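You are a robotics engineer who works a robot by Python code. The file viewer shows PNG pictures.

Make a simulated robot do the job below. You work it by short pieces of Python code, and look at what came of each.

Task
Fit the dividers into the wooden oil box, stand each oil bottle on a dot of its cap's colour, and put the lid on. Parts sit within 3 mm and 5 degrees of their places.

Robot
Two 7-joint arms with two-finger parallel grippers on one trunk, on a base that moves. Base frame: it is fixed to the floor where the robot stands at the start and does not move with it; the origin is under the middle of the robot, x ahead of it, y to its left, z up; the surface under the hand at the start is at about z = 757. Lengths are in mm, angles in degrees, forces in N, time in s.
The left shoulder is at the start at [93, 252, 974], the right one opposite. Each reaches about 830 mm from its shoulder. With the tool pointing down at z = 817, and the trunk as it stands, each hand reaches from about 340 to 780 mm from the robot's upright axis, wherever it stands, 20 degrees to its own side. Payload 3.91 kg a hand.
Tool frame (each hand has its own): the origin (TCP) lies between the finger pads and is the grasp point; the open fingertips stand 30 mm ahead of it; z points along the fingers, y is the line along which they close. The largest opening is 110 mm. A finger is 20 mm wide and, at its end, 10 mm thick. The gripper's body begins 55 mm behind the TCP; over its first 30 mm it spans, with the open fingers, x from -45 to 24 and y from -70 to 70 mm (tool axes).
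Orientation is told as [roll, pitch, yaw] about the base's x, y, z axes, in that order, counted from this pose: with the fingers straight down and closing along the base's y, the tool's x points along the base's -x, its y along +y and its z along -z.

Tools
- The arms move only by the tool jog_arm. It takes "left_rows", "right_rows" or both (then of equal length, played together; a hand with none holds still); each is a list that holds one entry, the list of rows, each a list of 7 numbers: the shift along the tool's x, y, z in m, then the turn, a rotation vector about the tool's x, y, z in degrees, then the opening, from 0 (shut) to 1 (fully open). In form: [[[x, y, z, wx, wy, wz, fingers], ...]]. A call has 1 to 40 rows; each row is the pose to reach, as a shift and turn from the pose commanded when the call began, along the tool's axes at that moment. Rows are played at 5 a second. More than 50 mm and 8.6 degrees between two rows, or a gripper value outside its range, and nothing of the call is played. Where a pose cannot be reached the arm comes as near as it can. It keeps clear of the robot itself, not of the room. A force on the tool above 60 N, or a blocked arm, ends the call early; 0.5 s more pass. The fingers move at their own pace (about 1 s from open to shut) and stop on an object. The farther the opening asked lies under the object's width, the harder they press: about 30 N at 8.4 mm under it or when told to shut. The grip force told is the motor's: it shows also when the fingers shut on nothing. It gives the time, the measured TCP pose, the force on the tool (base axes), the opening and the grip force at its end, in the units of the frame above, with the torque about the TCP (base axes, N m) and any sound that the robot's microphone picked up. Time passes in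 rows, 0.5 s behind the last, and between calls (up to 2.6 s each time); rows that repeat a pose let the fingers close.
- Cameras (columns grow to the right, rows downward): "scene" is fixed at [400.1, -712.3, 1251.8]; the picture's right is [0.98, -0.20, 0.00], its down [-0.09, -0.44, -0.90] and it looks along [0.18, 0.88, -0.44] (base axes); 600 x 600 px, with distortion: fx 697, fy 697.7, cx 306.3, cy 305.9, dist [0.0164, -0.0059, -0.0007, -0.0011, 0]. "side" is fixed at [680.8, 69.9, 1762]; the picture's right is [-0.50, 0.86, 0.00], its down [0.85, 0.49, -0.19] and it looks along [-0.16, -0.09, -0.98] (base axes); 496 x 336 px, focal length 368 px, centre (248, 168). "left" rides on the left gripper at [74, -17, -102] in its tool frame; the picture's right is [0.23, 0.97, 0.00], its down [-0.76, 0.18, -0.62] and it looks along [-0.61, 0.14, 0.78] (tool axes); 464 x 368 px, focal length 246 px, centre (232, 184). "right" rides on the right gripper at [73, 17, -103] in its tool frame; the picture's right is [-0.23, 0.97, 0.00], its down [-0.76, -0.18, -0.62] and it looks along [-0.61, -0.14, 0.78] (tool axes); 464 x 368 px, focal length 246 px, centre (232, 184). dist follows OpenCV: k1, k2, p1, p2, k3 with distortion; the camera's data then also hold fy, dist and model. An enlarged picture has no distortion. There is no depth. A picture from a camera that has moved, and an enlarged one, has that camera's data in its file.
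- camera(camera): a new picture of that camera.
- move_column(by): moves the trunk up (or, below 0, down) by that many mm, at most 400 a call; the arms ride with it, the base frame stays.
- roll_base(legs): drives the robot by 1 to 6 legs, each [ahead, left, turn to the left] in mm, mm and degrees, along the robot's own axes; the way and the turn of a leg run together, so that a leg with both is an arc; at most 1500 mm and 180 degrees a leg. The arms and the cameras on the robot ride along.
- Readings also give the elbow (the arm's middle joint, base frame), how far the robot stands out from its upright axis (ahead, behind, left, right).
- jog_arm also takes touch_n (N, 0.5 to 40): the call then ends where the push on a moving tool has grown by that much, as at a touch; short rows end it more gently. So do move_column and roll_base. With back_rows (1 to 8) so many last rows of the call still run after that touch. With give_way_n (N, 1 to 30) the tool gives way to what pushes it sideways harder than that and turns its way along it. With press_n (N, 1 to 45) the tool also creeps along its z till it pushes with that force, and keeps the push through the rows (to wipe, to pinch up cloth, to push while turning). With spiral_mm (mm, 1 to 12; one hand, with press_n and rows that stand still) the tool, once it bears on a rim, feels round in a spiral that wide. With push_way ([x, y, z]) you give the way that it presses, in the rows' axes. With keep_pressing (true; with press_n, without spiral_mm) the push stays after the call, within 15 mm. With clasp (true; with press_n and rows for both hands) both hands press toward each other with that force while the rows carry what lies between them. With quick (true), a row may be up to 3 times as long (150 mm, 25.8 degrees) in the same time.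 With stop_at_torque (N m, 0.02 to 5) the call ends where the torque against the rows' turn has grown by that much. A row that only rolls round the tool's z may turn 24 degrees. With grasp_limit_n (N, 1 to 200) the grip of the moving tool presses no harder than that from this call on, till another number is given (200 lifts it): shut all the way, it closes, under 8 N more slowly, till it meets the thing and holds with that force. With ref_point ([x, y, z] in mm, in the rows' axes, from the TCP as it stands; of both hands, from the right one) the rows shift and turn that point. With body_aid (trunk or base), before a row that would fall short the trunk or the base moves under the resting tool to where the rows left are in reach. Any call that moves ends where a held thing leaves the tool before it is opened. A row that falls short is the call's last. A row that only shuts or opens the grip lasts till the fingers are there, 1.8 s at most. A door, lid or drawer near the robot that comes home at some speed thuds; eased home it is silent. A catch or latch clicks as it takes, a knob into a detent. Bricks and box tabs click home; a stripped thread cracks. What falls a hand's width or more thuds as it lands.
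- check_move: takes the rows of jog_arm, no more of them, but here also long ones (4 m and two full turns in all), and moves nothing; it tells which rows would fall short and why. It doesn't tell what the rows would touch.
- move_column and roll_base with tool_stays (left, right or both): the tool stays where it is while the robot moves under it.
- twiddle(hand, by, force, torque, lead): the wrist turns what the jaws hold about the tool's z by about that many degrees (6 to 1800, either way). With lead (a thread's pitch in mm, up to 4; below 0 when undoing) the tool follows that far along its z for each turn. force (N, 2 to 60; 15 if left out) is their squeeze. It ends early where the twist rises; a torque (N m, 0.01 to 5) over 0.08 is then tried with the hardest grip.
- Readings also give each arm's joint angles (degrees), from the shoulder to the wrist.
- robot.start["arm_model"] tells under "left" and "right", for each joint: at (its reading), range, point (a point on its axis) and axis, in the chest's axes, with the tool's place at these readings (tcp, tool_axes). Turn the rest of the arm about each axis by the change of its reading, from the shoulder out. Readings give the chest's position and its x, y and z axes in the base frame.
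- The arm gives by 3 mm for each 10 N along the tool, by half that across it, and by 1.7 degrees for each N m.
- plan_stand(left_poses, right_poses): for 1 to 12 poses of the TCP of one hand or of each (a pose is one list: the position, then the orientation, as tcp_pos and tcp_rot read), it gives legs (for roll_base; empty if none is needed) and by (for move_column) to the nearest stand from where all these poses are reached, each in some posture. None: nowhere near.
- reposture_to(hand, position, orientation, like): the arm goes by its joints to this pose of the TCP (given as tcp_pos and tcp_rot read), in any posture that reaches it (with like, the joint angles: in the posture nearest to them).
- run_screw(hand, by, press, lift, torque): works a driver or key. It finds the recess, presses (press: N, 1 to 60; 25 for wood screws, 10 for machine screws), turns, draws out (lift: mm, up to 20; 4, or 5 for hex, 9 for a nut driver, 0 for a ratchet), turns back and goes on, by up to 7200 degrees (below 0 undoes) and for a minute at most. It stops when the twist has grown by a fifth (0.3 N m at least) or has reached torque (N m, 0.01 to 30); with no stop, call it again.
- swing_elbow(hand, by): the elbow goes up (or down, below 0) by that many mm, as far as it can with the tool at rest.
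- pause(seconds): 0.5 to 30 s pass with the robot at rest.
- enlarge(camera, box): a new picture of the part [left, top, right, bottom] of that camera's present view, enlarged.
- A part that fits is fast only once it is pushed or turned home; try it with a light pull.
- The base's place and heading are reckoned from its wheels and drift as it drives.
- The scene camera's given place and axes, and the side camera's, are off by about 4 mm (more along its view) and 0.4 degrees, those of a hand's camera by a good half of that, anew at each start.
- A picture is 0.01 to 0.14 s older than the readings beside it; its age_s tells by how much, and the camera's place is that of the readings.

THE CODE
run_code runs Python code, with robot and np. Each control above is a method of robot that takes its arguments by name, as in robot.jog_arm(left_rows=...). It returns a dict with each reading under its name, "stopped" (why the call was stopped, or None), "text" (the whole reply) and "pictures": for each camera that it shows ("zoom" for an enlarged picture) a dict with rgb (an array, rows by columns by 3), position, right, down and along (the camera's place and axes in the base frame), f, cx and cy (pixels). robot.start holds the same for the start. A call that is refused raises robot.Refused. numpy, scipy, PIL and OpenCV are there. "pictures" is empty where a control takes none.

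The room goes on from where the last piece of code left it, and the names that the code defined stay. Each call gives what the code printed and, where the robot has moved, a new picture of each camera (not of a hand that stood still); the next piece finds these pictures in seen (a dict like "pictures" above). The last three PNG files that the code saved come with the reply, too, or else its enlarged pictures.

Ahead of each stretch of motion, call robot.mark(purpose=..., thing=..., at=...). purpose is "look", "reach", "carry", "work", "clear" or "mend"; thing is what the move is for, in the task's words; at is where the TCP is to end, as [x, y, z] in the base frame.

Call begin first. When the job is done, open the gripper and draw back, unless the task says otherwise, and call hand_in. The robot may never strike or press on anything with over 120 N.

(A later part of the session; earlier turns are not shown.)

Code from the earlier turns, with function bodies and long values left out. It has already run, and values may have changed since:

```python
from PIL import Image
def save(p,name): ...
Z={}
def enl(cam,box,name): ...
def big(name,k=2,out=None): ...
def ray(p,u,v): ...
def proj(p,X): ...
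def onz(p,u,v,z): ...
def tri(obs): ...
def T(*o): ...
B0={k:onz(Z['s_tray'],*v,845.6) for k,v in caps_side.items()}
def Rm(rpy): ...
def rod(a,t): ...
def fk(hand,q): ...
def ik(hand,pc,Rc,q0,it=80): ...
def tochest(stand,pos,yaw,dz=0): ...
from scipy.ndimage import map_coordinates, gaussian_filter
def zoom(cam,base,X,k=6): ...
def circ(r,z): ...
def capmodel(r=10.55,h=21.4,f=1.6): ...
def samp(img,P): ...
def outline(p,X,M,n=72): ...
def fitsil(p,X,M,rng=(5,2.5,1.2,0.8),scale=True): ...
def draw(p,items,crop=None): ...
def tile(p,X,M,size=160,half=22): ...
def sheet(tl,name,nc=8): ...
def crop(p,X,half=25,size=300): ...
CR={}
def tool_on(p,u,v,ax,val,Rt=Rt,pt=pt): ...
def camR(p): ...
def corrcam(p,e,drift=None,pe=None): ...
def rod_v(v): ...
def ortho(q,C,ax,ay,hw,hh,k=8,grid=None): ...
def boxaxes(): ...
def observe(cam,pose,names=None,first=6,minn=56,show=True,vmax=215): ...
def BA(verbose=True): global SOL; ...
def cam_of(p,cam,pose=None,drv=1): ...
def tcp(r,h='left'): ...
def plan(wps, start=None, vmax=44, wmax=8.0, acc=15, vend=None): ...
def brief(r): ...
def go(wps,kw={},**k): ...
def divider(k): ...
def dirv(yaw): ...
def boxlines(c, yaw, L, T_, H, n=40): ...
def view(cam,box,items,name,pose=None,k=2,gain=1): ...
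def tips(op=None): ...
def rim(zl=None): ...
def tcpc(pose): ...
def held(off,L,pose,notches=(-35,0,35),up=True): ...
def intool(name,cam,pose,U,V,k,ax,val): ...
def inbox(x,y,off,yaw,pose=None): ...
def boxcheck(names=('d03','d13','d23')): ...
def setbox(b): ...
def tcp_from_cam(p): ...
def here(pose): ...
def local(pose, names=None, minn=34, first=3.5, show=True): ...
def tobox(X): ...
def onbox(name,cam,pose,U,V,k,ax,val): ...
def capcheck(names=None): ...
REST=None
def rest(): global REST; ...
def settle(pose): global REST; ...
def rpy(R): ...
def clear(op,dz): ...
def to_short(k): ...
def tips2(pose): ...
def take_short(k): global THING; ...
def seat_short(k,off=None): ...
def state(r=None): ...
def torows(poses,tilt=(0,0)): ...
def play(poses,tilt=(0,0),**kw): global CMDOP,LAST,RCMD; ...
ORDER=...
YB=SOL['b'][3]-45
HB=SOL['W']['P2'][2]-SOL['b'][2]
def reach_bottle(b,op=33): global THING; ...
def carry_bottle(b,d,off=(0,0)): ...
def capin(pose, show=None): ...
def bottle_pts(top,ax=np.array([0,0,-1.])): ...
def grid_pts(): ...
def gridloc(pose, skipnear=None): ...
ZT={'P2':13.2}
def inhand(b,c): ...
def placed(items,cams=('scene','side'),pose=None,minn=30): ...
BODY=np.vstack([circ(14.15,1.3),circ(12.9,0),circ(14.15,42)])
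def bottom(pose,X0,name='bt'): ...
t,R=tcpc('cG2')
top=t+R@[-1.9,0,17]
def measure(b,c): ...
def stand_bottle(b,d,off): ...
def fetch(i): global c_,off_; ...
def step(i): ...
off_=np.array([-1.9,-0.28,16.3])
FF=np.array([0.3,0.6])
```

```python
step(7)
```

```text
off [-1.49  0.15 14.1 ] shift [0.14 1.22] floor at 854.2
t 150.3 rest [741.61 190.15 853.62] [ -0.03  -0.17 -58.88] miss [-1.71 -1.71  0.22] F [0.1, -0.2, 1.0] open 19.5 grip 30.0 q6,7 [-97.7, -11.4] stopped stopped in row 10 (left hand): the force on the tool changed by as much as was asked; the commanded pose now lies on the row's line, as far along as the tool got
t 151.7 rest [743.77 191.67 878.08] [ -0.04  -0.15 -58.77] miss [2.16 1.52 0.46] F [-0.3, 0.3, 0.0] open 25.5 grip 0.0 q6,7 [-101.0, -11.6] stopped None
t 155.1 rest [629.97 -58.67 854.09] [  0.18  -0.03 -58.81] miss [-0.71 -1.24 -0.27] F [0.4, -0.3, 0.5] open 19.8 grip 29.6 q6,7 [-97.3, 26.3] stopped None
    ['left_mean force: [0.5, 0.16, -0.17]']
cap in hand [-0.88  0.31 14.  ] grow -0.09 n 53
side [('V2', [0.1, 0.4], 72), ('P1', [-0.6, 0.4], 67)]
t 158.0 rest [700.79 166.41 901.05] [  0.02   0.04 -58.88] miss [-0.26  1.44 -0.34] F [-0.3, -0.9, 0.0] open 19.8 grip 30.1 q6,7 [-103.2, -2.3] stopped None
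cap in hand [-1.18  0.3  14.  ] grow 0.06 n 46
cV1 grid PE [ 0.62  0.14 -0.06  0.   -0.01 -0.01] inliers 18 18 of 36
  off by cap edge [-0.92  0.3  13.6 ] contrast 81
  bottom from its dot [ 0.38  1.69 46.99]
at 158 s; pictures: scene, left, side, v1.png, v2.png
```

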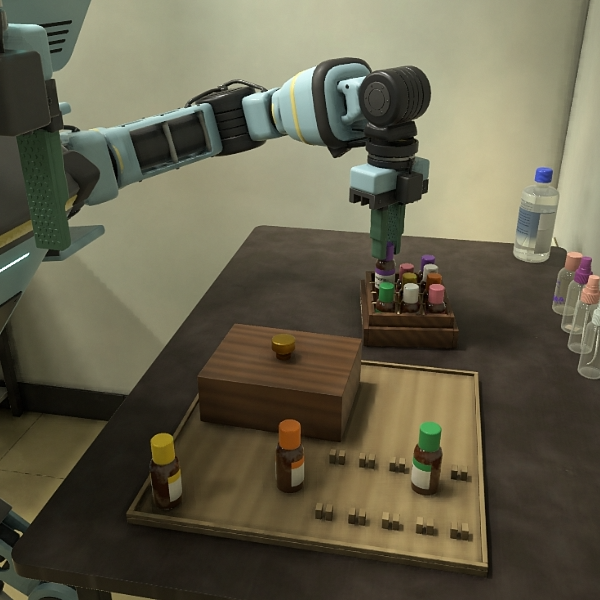

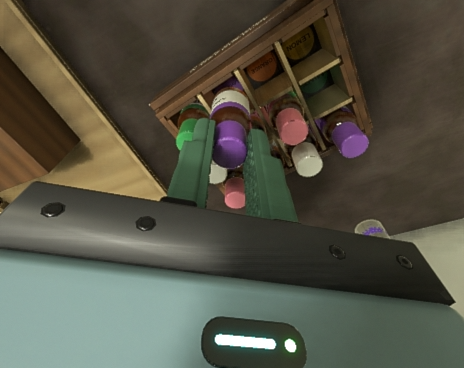

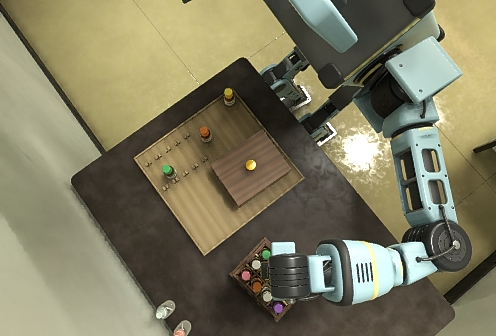

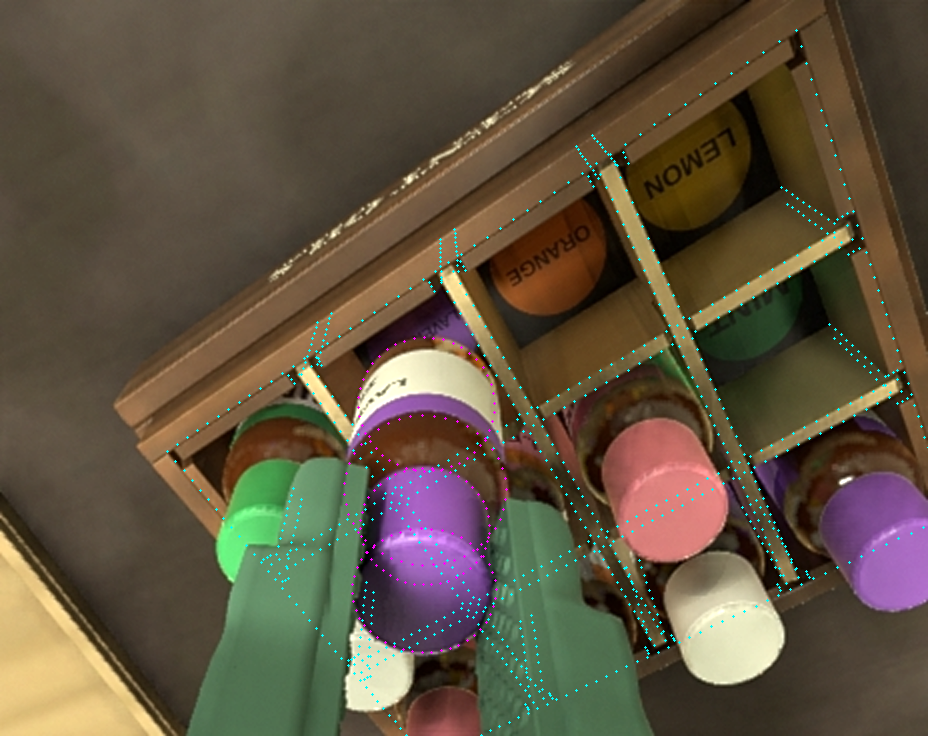

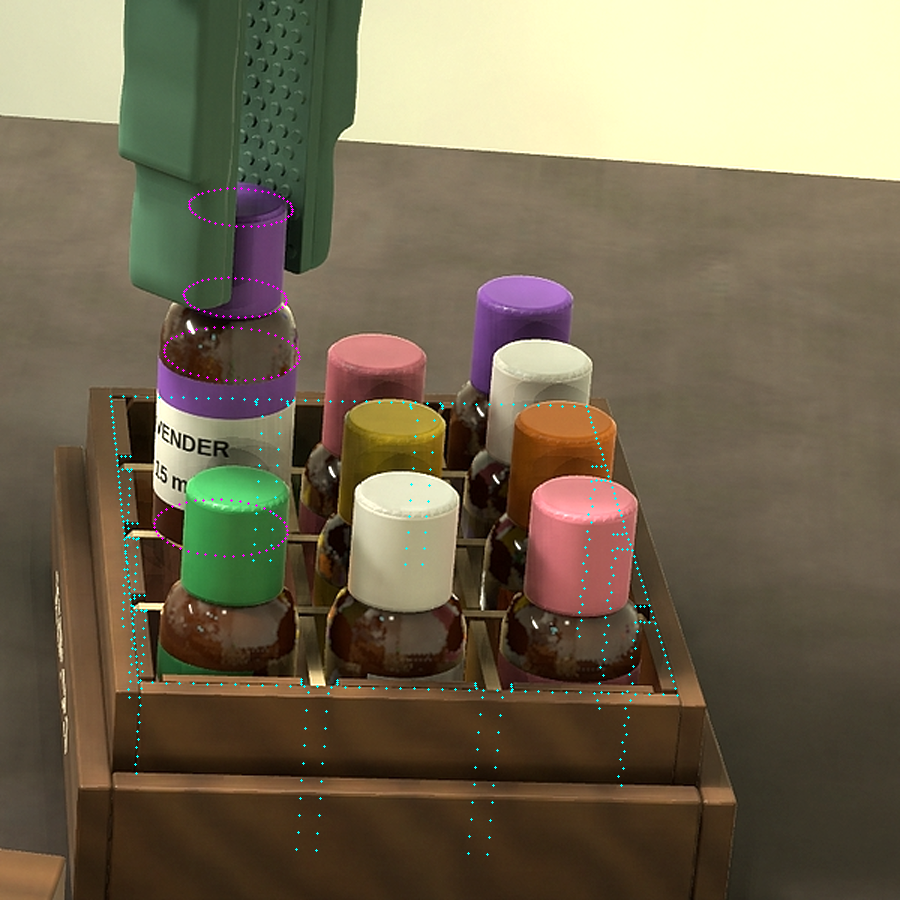

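```python
FF=np.array([0.55,0.3]);step(8)
```

```text
off [-0.92  0.3  13.6 ] shift [-0.09 -1.28] floor at 853.7
t 160.9 rest [700.13 163.74 852.78] [  0.11  -0.03 -58.94] miss [-1.2  -1.54 -0.11] F [0.4, -0.7, 0.0] open 19.8 grip 29.9 q6,7 [-97.4, -2.0] stopped stopped in row 10 (left hand): the force on the tool changed by as much as was asked; the commanded pose now lies on the row's line, as far along as the tool got
t 162.3 rest [701.22 164.63 878.05] [ -0.09   0.17 -58.86] miss [1.09 0.89 1.27] F [-0.1, -0.7, 0.5] open 25.3 grip 0.1 q6,7 [-101.0, -2.1] stopped None
t 166.2 rest [ 636.89 -194.43  854.53] [ -0.06  -0.12 -58.6 ] miss [0.59 0.58 0.16] F [-0.8, -0.3, 0.0] open 19.4 grip 29.5 q6,7 [-95.4, 22.4] stopped None
    ['left_mean force: [-0.25, 0.17, 0.28]']
cap in hand [ 0.38 -0.16 14.  ] grow -0.04 n 47
side [('P1', [-0.6, 0.4], 67), ('V1', [0.3, 0.7], 64)]
t 170.0 rest [752.46 225.16 899.36] [ -0.03   0.02 -58.75] miss [ 0.13  1.43 -2.03] F [0.3, 0.4, -0.4] open 19.4 grip 30.0 q6,7 [-106.4, -16.9] stopped None
cap in hand [ 0.22 -0.15 14.  ] grow -0.01 n 47
cG1 grid PE [-0.23 -1.34  0.41 -0.01  0.   -0.01] inliers 24 30 of 54
  off by cap edge [-0.17 -0.15 14.6 ] contrast 66
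  bottom from its dot [ 0.19 -0.53 44.77]
at 170 s; pictures: scene, left, side, v1.png, v2.png
```

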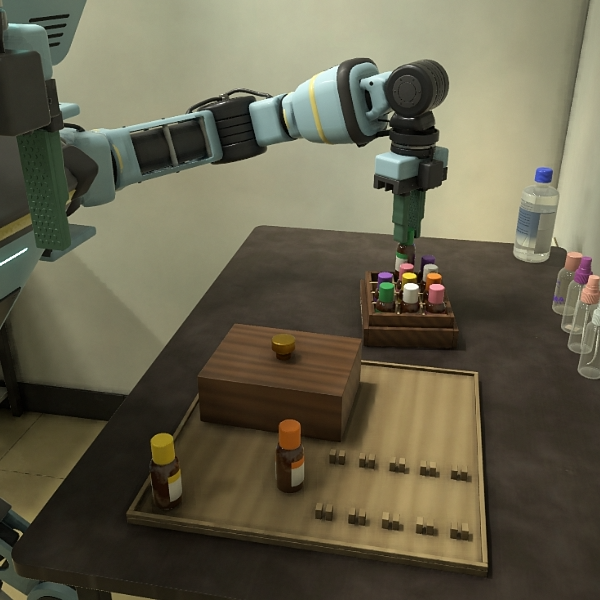

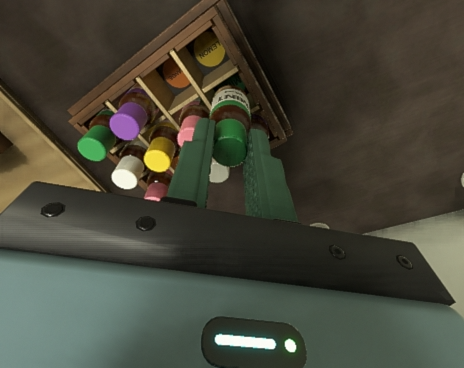

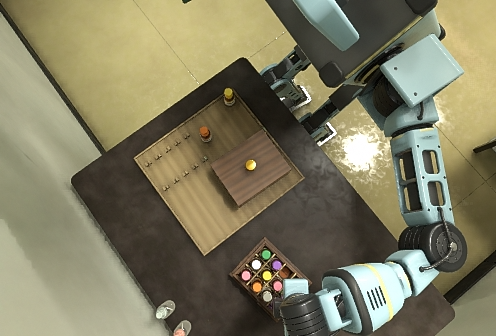

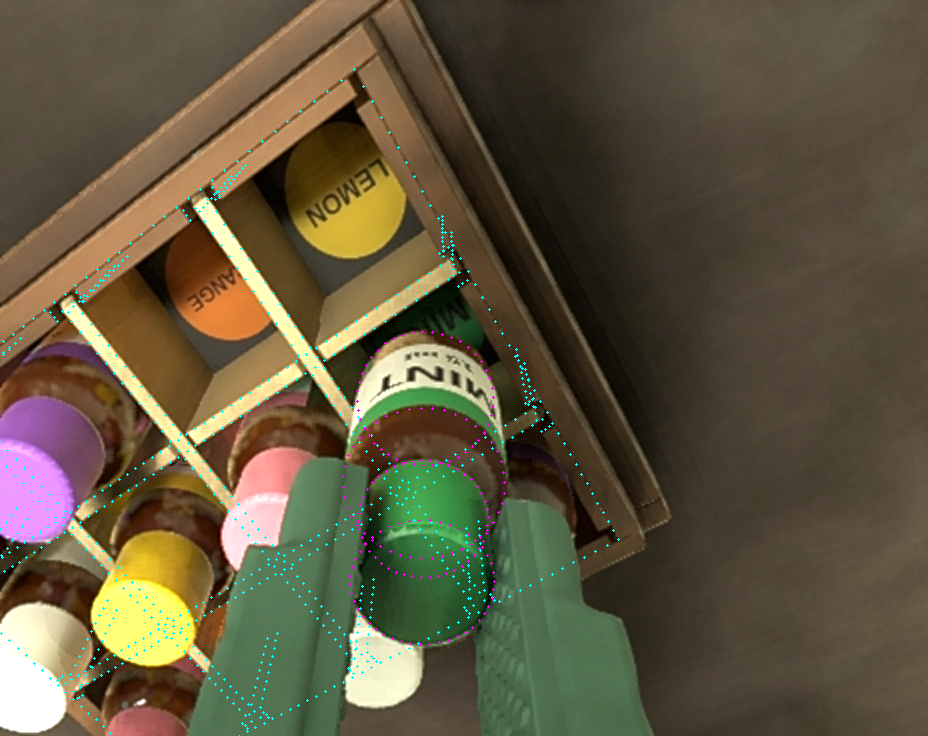

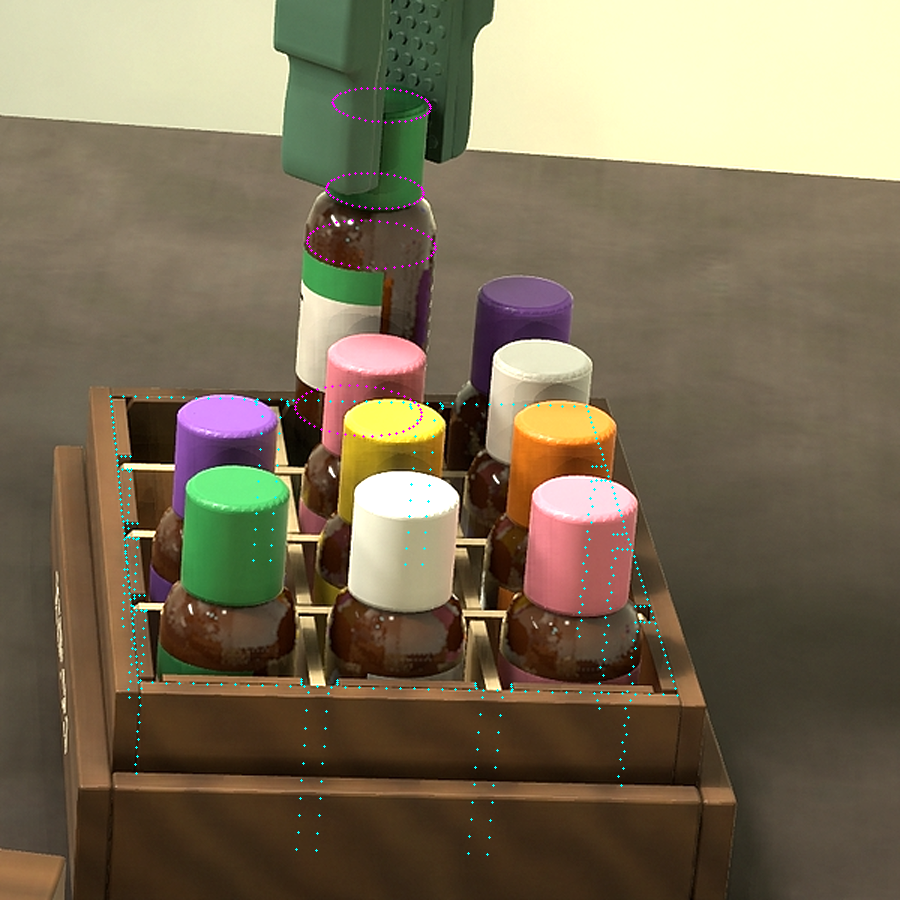

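```python
FF=np.array([0.35,0.35]);step(9)
```

```text
off [-0.17 -0.15 14.6 ] shift [0.27 0.78] floor at 854.7
t 172.4 rest [752.84 225.25 854.82] [ -0.05  -0.11 -58.74] miss [0.34 0.65 0.93] F [-0.2, -0.2, -0.9] open 19.4 grip 30.0 q6,7 [-100.5, -16.6] stopped None
t 174.0 rest [752.25 223.41 878.45] [  0.01  -0.19 -58.72] miss [-0.59 -1.84 -0.37] F [0.0, -1.2, 0.3] open 25.5 grip 0.0 q6,7 [-104.0, -16.8] stopped None
t 178.3 rest [ 502.79 -164.69  854.96] [ -0.16  -0.08 -58.41] miss [1.14 0.51 0.57] F [0.9, 0.1, 0.0] open 19.7 grip 29.8 q6,7 [-97.2, 49.7] stopped None
    ['left_mean force: [-0.17, -0.58, -0.04]']
cap in hand [-0.22 -0.17 14.  ] grow -0.05 n 47
side [('V1', [0.3, 0.7], 63), ('G1', [-0.2, 0.6], 70)]
t 182.2 rest [709.05 199.55 901.46] [ -0.1    0.24 -58.96] miss [-0.53  0.88  0.06] F [-0.5, -0.4, -0.5] open 19.7 grip 30.1 q6,7 [-104.3, -7.5] stopped None
cap in hand [-0.29 -0.06 14.  ] grow -0.08 n 47
cO1 grid PE [ 0.06 -0.61  0.03 -0.   -0.   -0.02] inliers 1 12 of 13
  off by cap edge [-0.68 -0.06 14.6 ] contrast 106
  bottom from its dot [-0.62 -0.03 46.49]
at 182 s; pictures: scene, left, side, v1.png, v2.png
```

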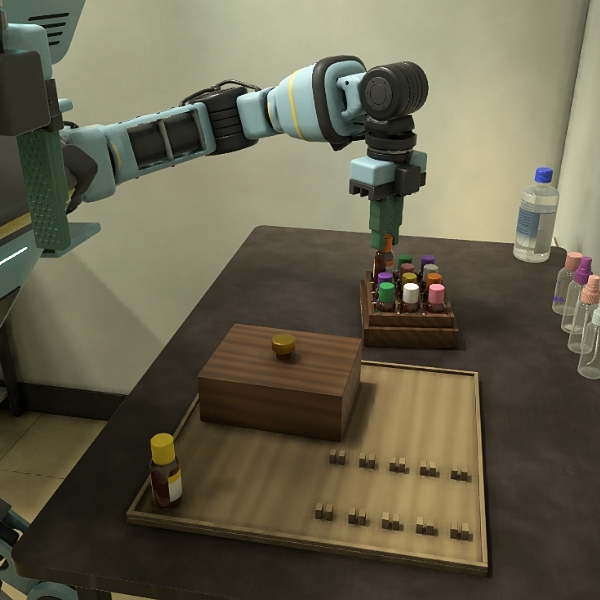

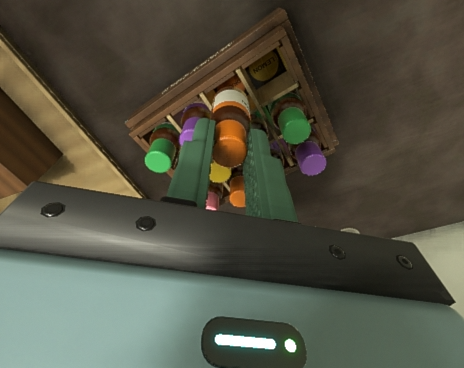

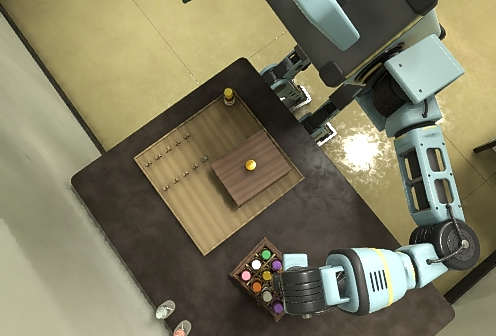

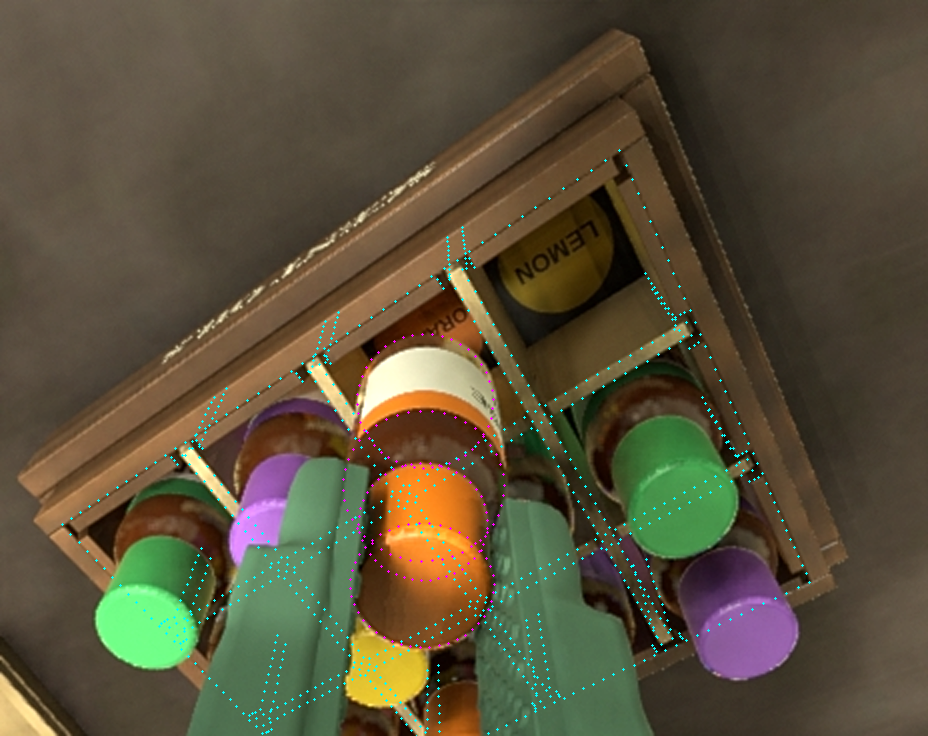

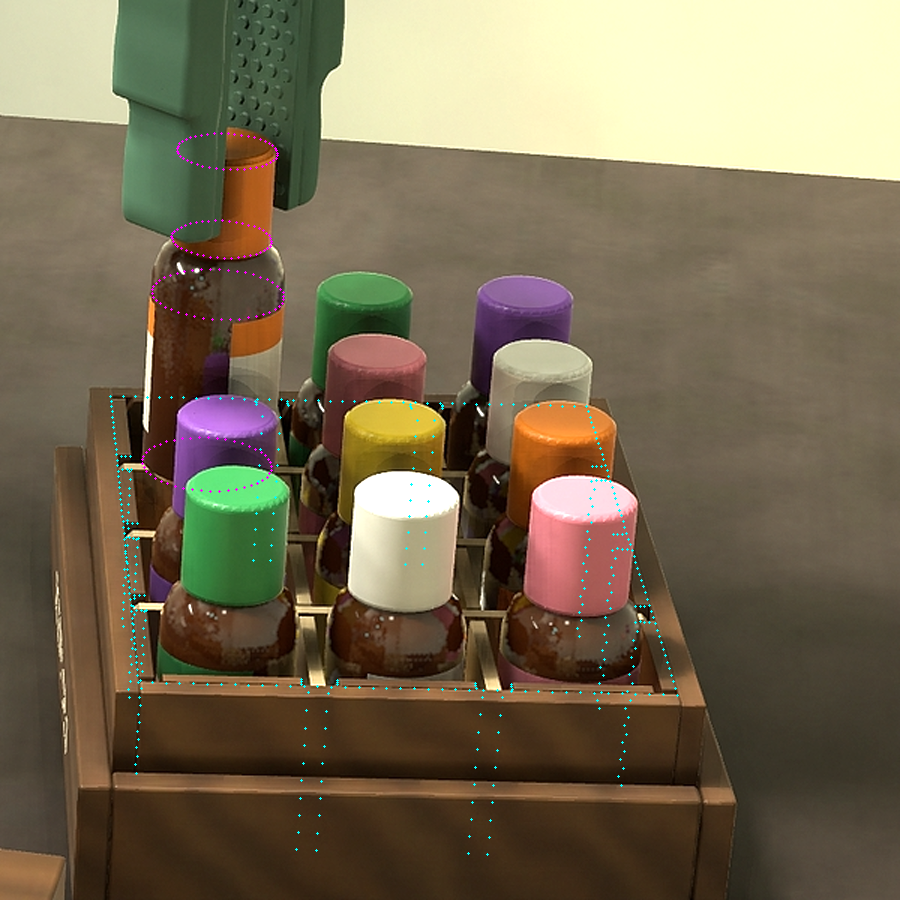

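```python
FF=np.array([0.2,0.3]);step(10)
```

```text
off [-0.68 -0.06 14.6 ] shift [0.54 0.37] floor at 854.7
t 184.6 rest [710.18 199.03 853.88] [ -0.15   0.21 -58.97] miss [ 0.52 -0.27 -0.01] F [0.4, 0.1, -0.5] open 19.7 grip 30.3 q6,7 [-98.2, -7.4] stopped None
t 185.7 rest [710.2  199.41 877.19] [ -0.14   0.2  -58.46] miss [ 0.03  0.37 -0.69] F [-0.3, -0.7, -0.7] open 25.7 grip 0.1 q6,7 [-101.4, -7.0] stopped None
t 190.1 rest [ 377.9  -165.2   854.66] [  0.22   0.   -58.7 ] miss [-0.89 -1.12  0.25] F [0.2, -0.3, 0.1] open 19.7 grip 29.2 q6,7 [-97.7, 72.1] stopped None
    ['left_mean force: [-0.04, -0.16, 0.22]']
cap in hand [ 0.58  0.12 14.  ] grow -0.06 n 38
side [('G1', [-0.2, 0.6], 71), ('O1', [-0.1, -0.2], 67)]
t 194.4 rest [720.23 232.29 900.55] [  0.06  -0.18 -58.59] miss [ 1.85  0.38 -0.84] F [-0.1, -0.6, -0.2] open 19.7 grip 30.7 q6,7 [-109.5, -12.8] stopped None
cap in hand [ 0.21  0.13 14.  ] grow -0.03 n 49
cY1 grid PE [-0.02 -0.09  0.11 -0.   -0.   -0.02] inliers 0 16 of 16
  off by cap edge [ 0.15  0.13 14.1 ] contrast 119
  bottom from its dot [ 2.43  0.31 46.17]
at 194 s; pictures: scene, left, side, v1.png, v2.png
```

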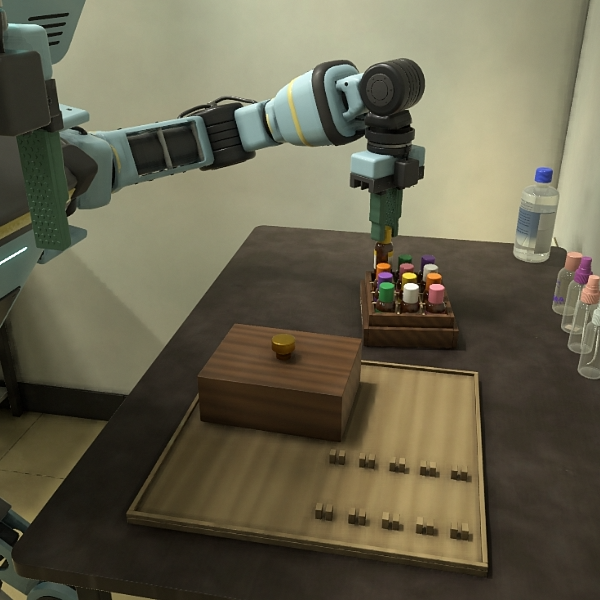

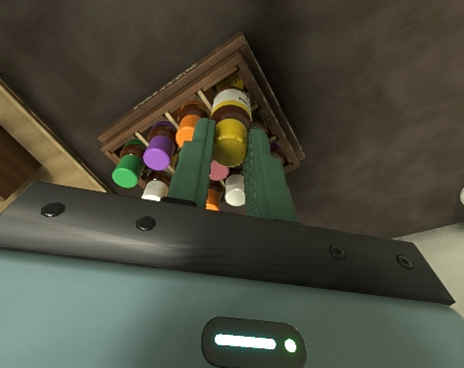

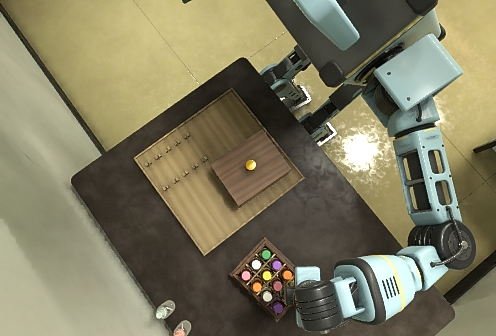

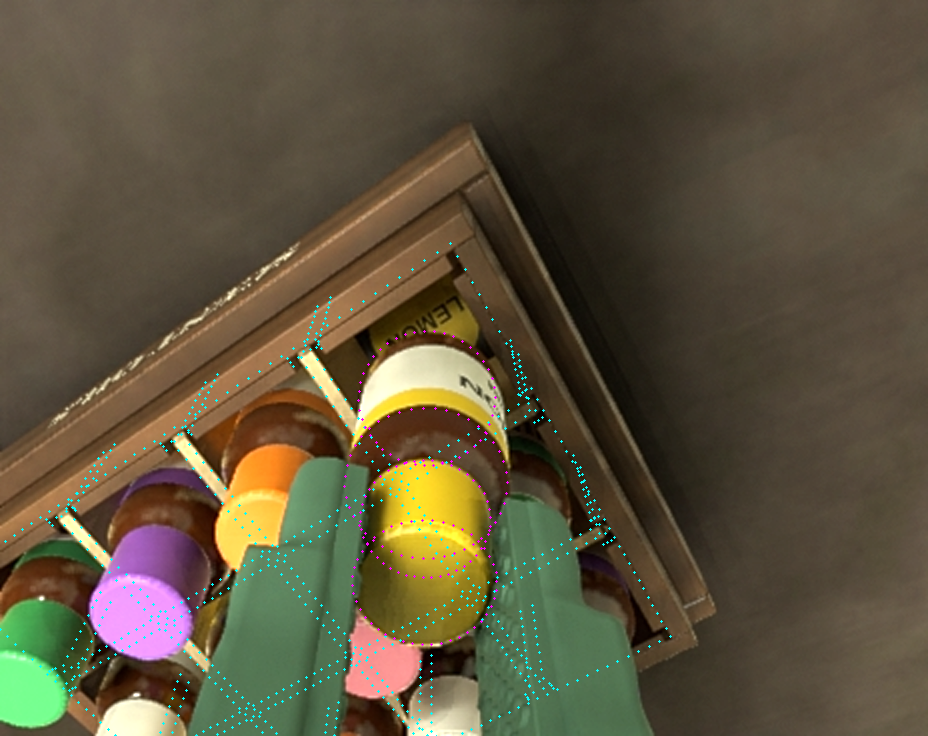

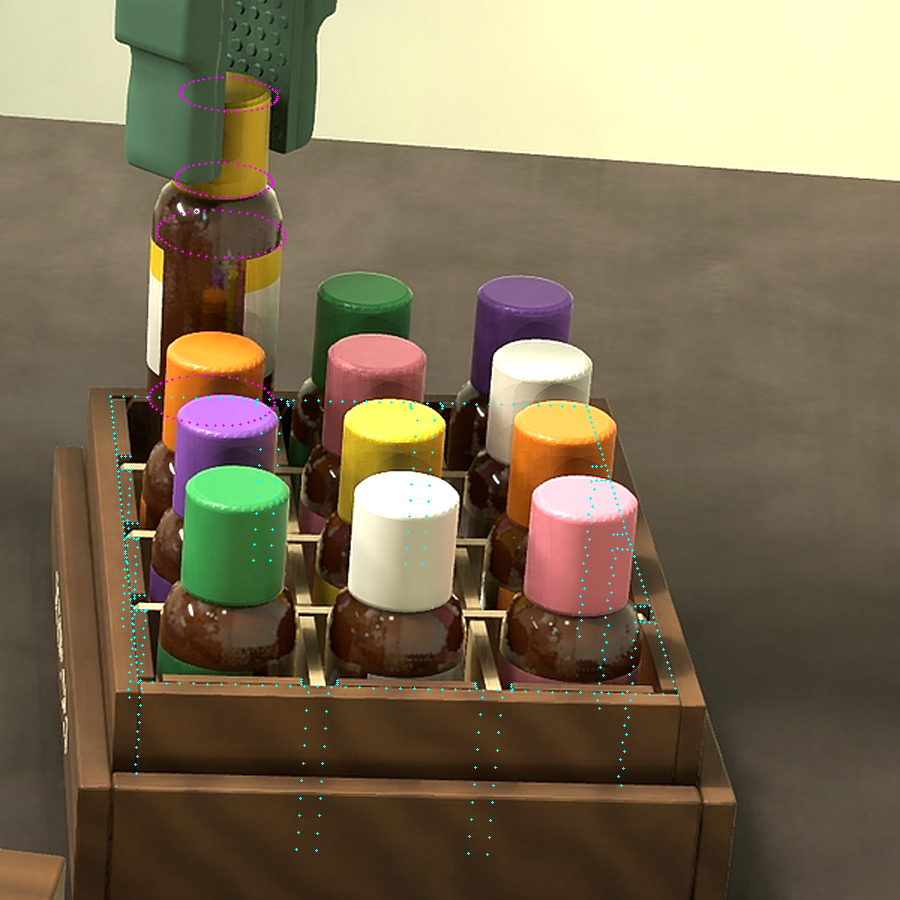

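```python
PL={'P2':(-.35,-1.3),'O2':(.4,1.4),'W2':(-.9,-1.15),'W1':(-.4,-.8),'Y2':(0,.4),'G2':(.25,-.15),'V2':(.05,.4),'P1':(-.6,.4),'V1':(.3,.7),'G1':(-.2,.6),'O1':(-.1,-.2)}
C,bx,by=boxaxes();TRAYPOS={k:SOL['W'][k].copy() for k in B0}
for b,d in ORDER[:11]: SOL['W'][b]=SOL['W'][d]+bx*PL[b][0]+by*PL[b][1]+[0,0,HB]
local('cY1',names=['G2','V1','O1','W1','W2'],minn=36,show=False)
off_=measure('Y1',c_);t,R=tcpc('cY1');top=t+R@off_;print('  bottom from its dot',tobox(top+R[:,2]*HB)-tobox(SOL['W']['d03']))
view('left',[90,10,330,200],[np.vstack([grid_pts(),rim()]),bottle_pts(top,R[:,2])],'v1','cY1',2,1.3)
LP=[[418.5,-37,828.5],[567,-106,828.5],[622,12,828.5],[474,79,828.5],[520,-13,852.5]]
for cam in('side','scene'):
    q=cam_of(robot.camera(camera=cam)['pictures'][cam],cam);tl=[]
    for i,X in enumerate(LP):
        p=zoom(cam,q,X);c=crop(cam_of(p,cam),np.array(X,float),half=20,size=300);CR[cam,'lid',i]=c;tl.append(np.clip(c['rgb']*1.6,0,255).astype('uint8'))
    sheet(tl,'lid_'+cam,5)
```

```text
cY1 PE [-1.21 -0.32  0.46 -0.01 -0.01 -0.13] [('G2', 64, [-0.1, -0.0]), ('V1', 69, [-0.1, -0.2]), ('W1', 49, [0.3, 0.7])]
tcp in box [-33.96  52.28 135.64] rpy [  0.06  -0.2  -58.72] box yaw -13.75
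  off by cap edge [-0.05  0.13 14.4 ] contrast 127
  bottom from its dot [ 1.49 -0.35 46.22]
at 194 s; pictures: v1.png, lid_side.png, lid_scene.png
```

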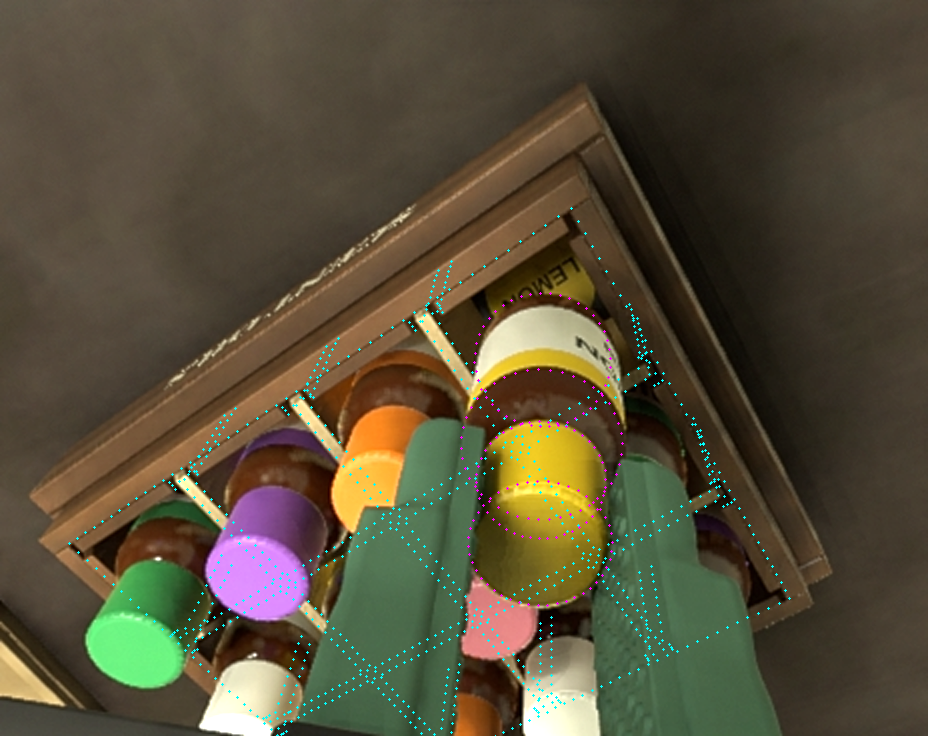

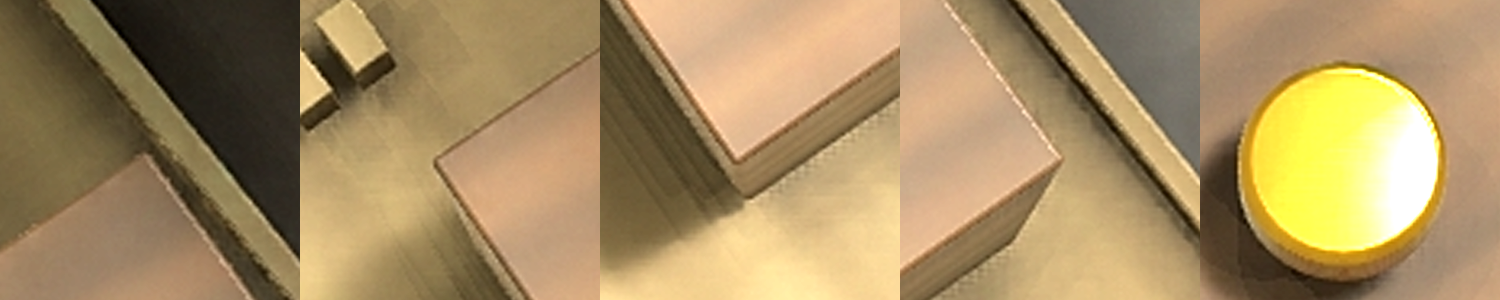

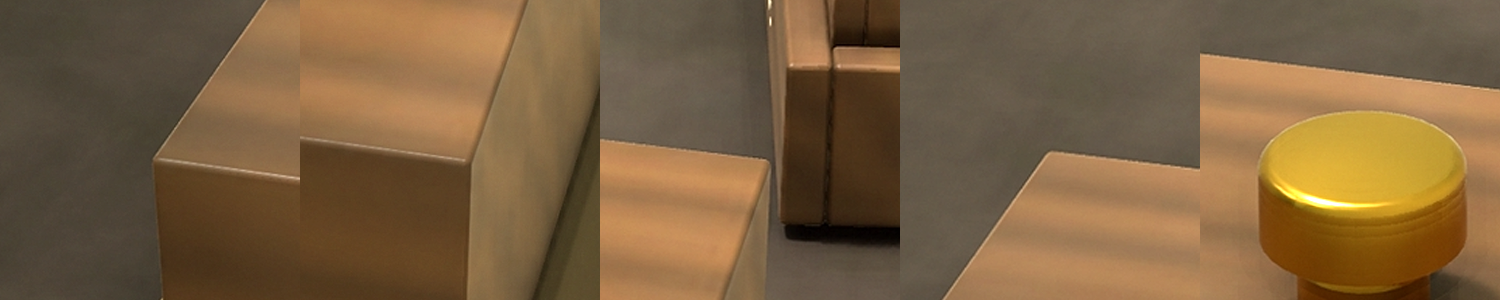

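```python
FF=np.array([0.3,0.3]);step(11)
sd=[(148,151),(134,159),(136,165),(164,158),(145,161)];sc=[(153,159),(171,163),(170,160),(147,151),(163,158)]
LID=[]
for i in range(5):
    X,e=tri([(CR['side','lid',i],*sd[i]),(CR['scene','lid',i],*sc[i])]);LID.append(X);print(X,e)
LID=np.array(LID);LC=LID[:4].mean(0)
e1=(LID[1]-LID[0]+LID[2]-LID[3])/2;e2=(LID[3]-LID[0]+LID[2]-LID[1])/2
print(LC,np.linalg.norm(e1),np.linalg.norm(e2),np.degrees(np.arctan2(e1[1],e1[0])),np.degrees(np.arctan2(e2[1],e2[0]))-90)
LY=(np.degrees(np.arctan2(e1[1],e1[0]))+np.degrees(np.arctan2(e2[1],e2[0]))-90)/2
p=robot.enlarge(camera='scene',box=[185,305,375,455])['pictures']['zoom']
im=ortho(cam_of(p,'scene'),LC-dirv(LY+90)*np.linalg.norm(e2)/2-[0,0,32],dirv(LY),[0,0,1],90,40,7,grid=([-82,0,82],[-32,-30,32]));Image.fromarray(np.clip(im*1.6,0,255).astype('uint8')).save('o1.png')
p=robot.enlarge(camera='scene',box=[360,255,465,360])['pictures']['zoom'];C,bx,by=boxaxes()
im=ortho(cam_of(p,'scene'),C-by*82+[0,0,20],bx,[0,0,1],72,32,9,grid=([-65,-58.8,0,58.8,65],[-28,-20,0,1,2]));Image.fromarray(np.clip(im*1.8,0,255).astype('uint8')).save('o2.png')
view('scene',[255,320,315,375],[],'v3',None,1.5,1.4)
```

```text
off [-0.05  0.13 14.4 ] shift [-0.72  0.72] floor at 854.5
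t 196.9 rest [717.05 233.21 853.7 ] [  0.06  -0.14 -58.63] miss [-1.25  0.52  0.01] F [-0.2, 0.0, -0.4] open 19.7 grip 29.8 q6,7 [-102.8, -12.7] stopped None
t 198.2 rest [718.6  232.6  878.23] [  0.06  -0.16 -58.72] miss [ 1.55 -0.61  0.52] F [-0.2, 0.1, -0.4] open 25.4 grip 0.0 q6,7 [-106.5, -12.8] stopped None
[418.62 -37.35 827.35] [0.2, 0.2]
[ 569.25 -107.56  827.22] [0.3, 0.3]
[624.61  11.28 827.11] [0.0, 0.0]
[473.76  81.12 827.28] [0.0, 0.0]
[521.57 -13.01 851.16] [0.2, 0.2]
[521.56 -13.13 827.24] 166.2104315651553 130.89254851985376 -24.916100671750925 -24.968859278224784
at 198 s; pictures: scene, left, side, o1.png, o2.png, v3.png
```

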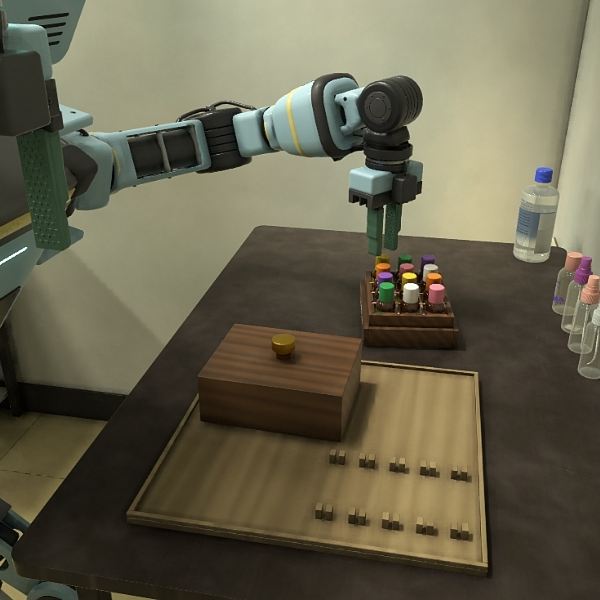

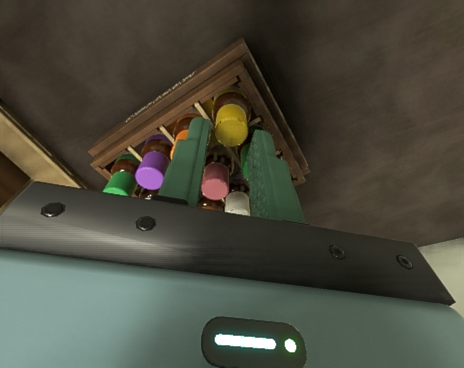

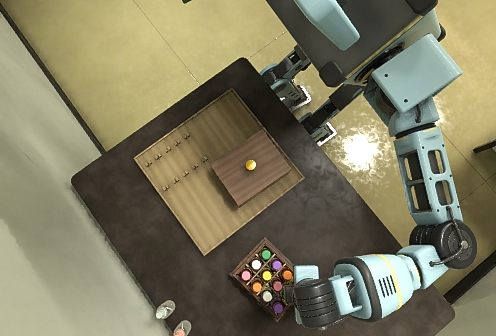

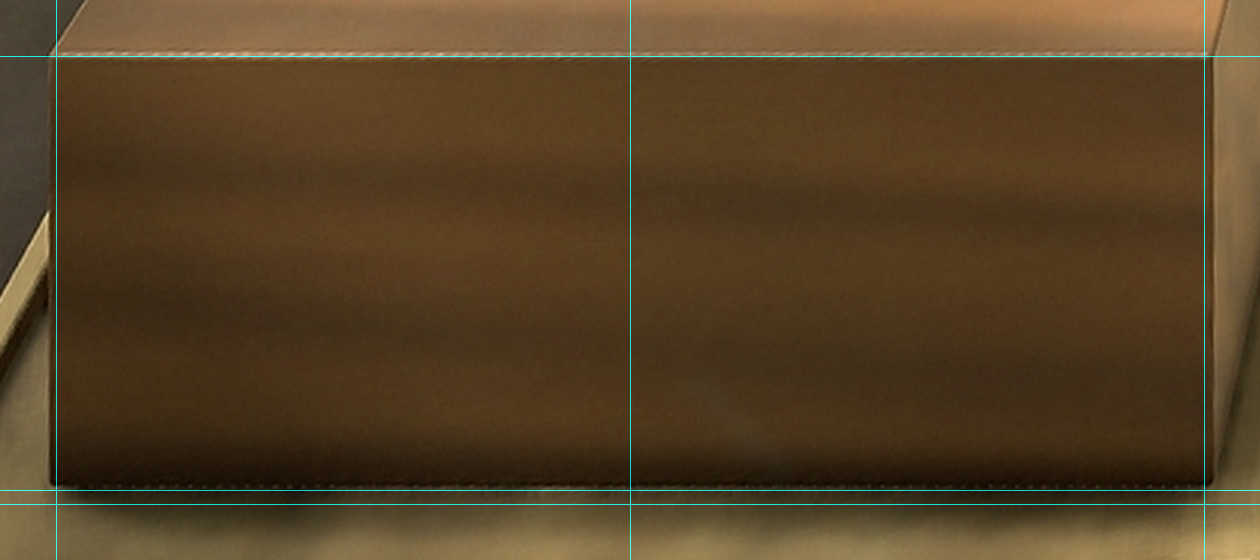

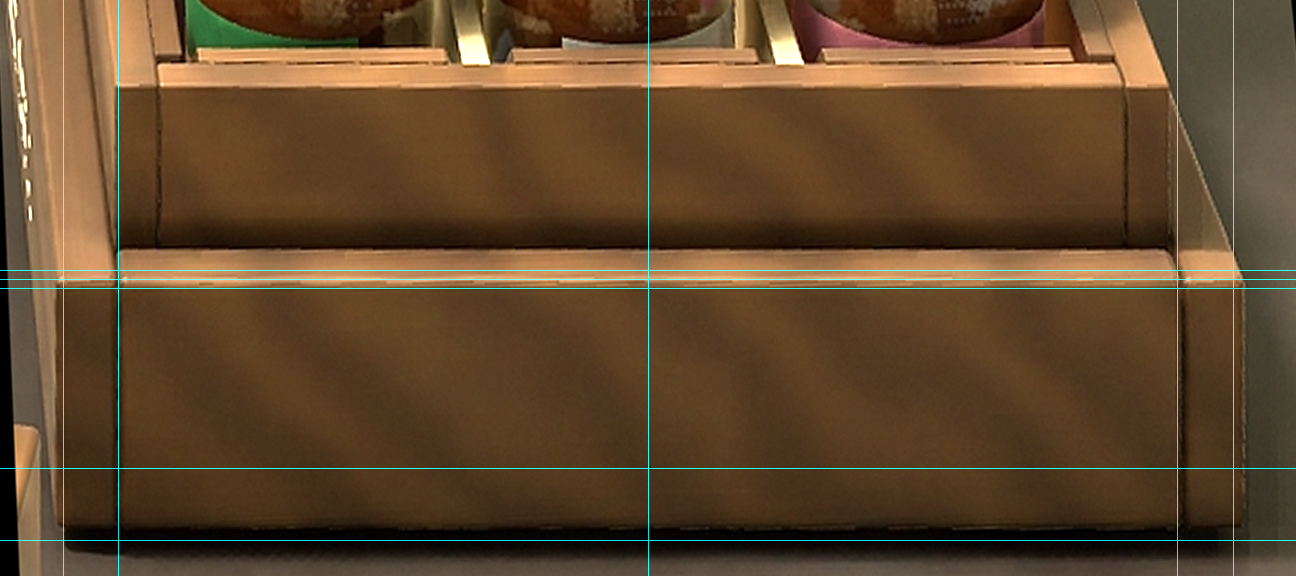

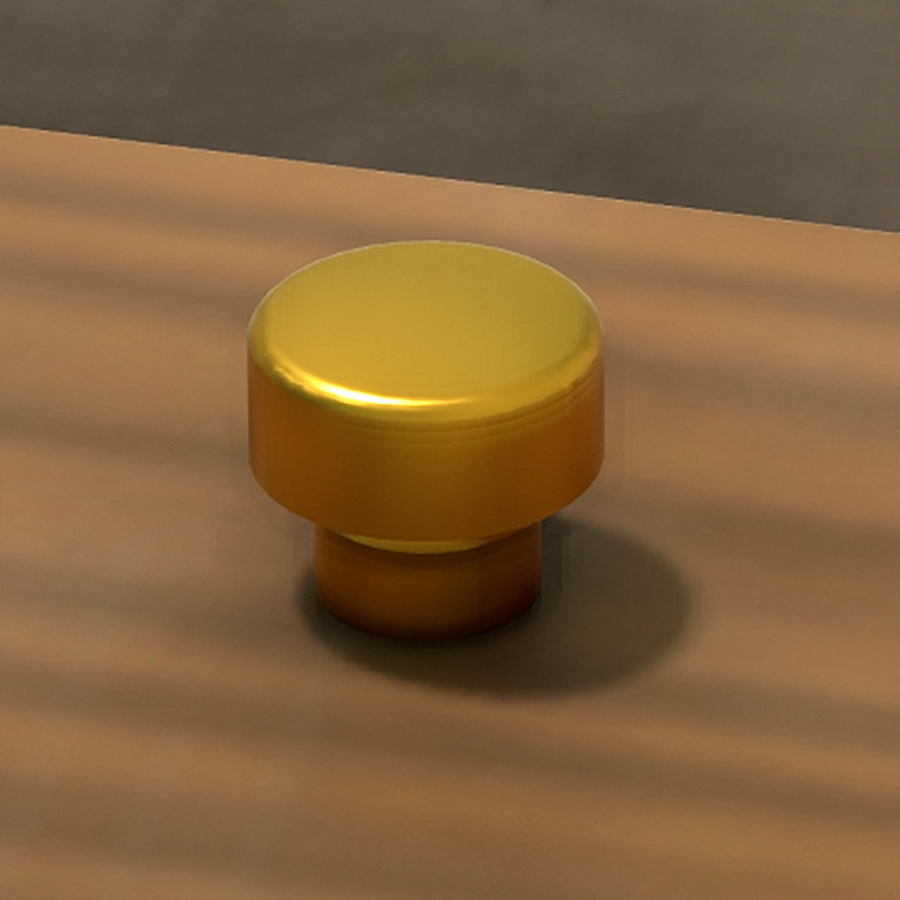

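```python
THING='lid';K=LID[4];zg=861.2;s=state()
robot.mark(purpose='reach',thing='lid',at=[K[0],K[1],zg])
P=plan([(s[0],s[1],902,s[3],s[4],20),(K[0],K[1],902,LY,42,20),(K[0],K[1],zg,LY,42)],vend=7)
play(np.vstack([P,[[K[0],K[1],zg,LY,0]]*2]))
placed(ORDER,('side',))
p=robot.enlarge(camera='side',box=[226,233,318,325])['pictures']['zoom'];Z['s_b3']=p;C,bx,by=boxaxes()
im=ortho(cam_of(p,'side'),C+[0,0,39.3],by,-bx,90,72,7,grid=([-76.25,-35,0,35,76.25],[-58.75,-17.5,17.5,58.75]));Image.fromarray(np.clip(im*1.3,0,255).astype('uint8')).save('o1.png')
im=ortho(cam_of(p,'side'),C+[0,0,20.6],by,-bx,90,72,7,grid=([-83.1,83.1],[-65.5,65.5]));Image.fromarray(np.clip(im*1.3,0,255).astype('uint8')).save('o2.png')
```

```text
t 202.1 rest [522.14 -12.45 861.28] [ -0.03   0.25 -24.94] miss [0.57 0.56 0.08] F [0.0, 0.7, 0.8] open 27.1 grip 29.8 q6,7 [-100.1, 78.8] stopped None
    ['left_mean force: [0.0, 0.2, -0.01]']
side [('P2', [-0.3, -1.2], 72), ('O2', [0.4, 1.3], 72), ('W2', [-0.9, -1.1], 71), ('W1', [-0.4, -0.7], 72), ('Y2', [-0.0, 0.4], 69), ('G2', [0.2, -0.2], 72), ('V2', [0.1, 0.4], 71), ('P1', [-0.6, 0.4], 67), ('V1', [0.3, 0.7], 66), ('G1', [-0.2, 0.6], 69), ('O1', [-0.1, -0.2], 71), ('Y1', [0.3, 1.4], 71)]
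at 202 s; pictures: scene, left, side, o1.png, o2.png
```

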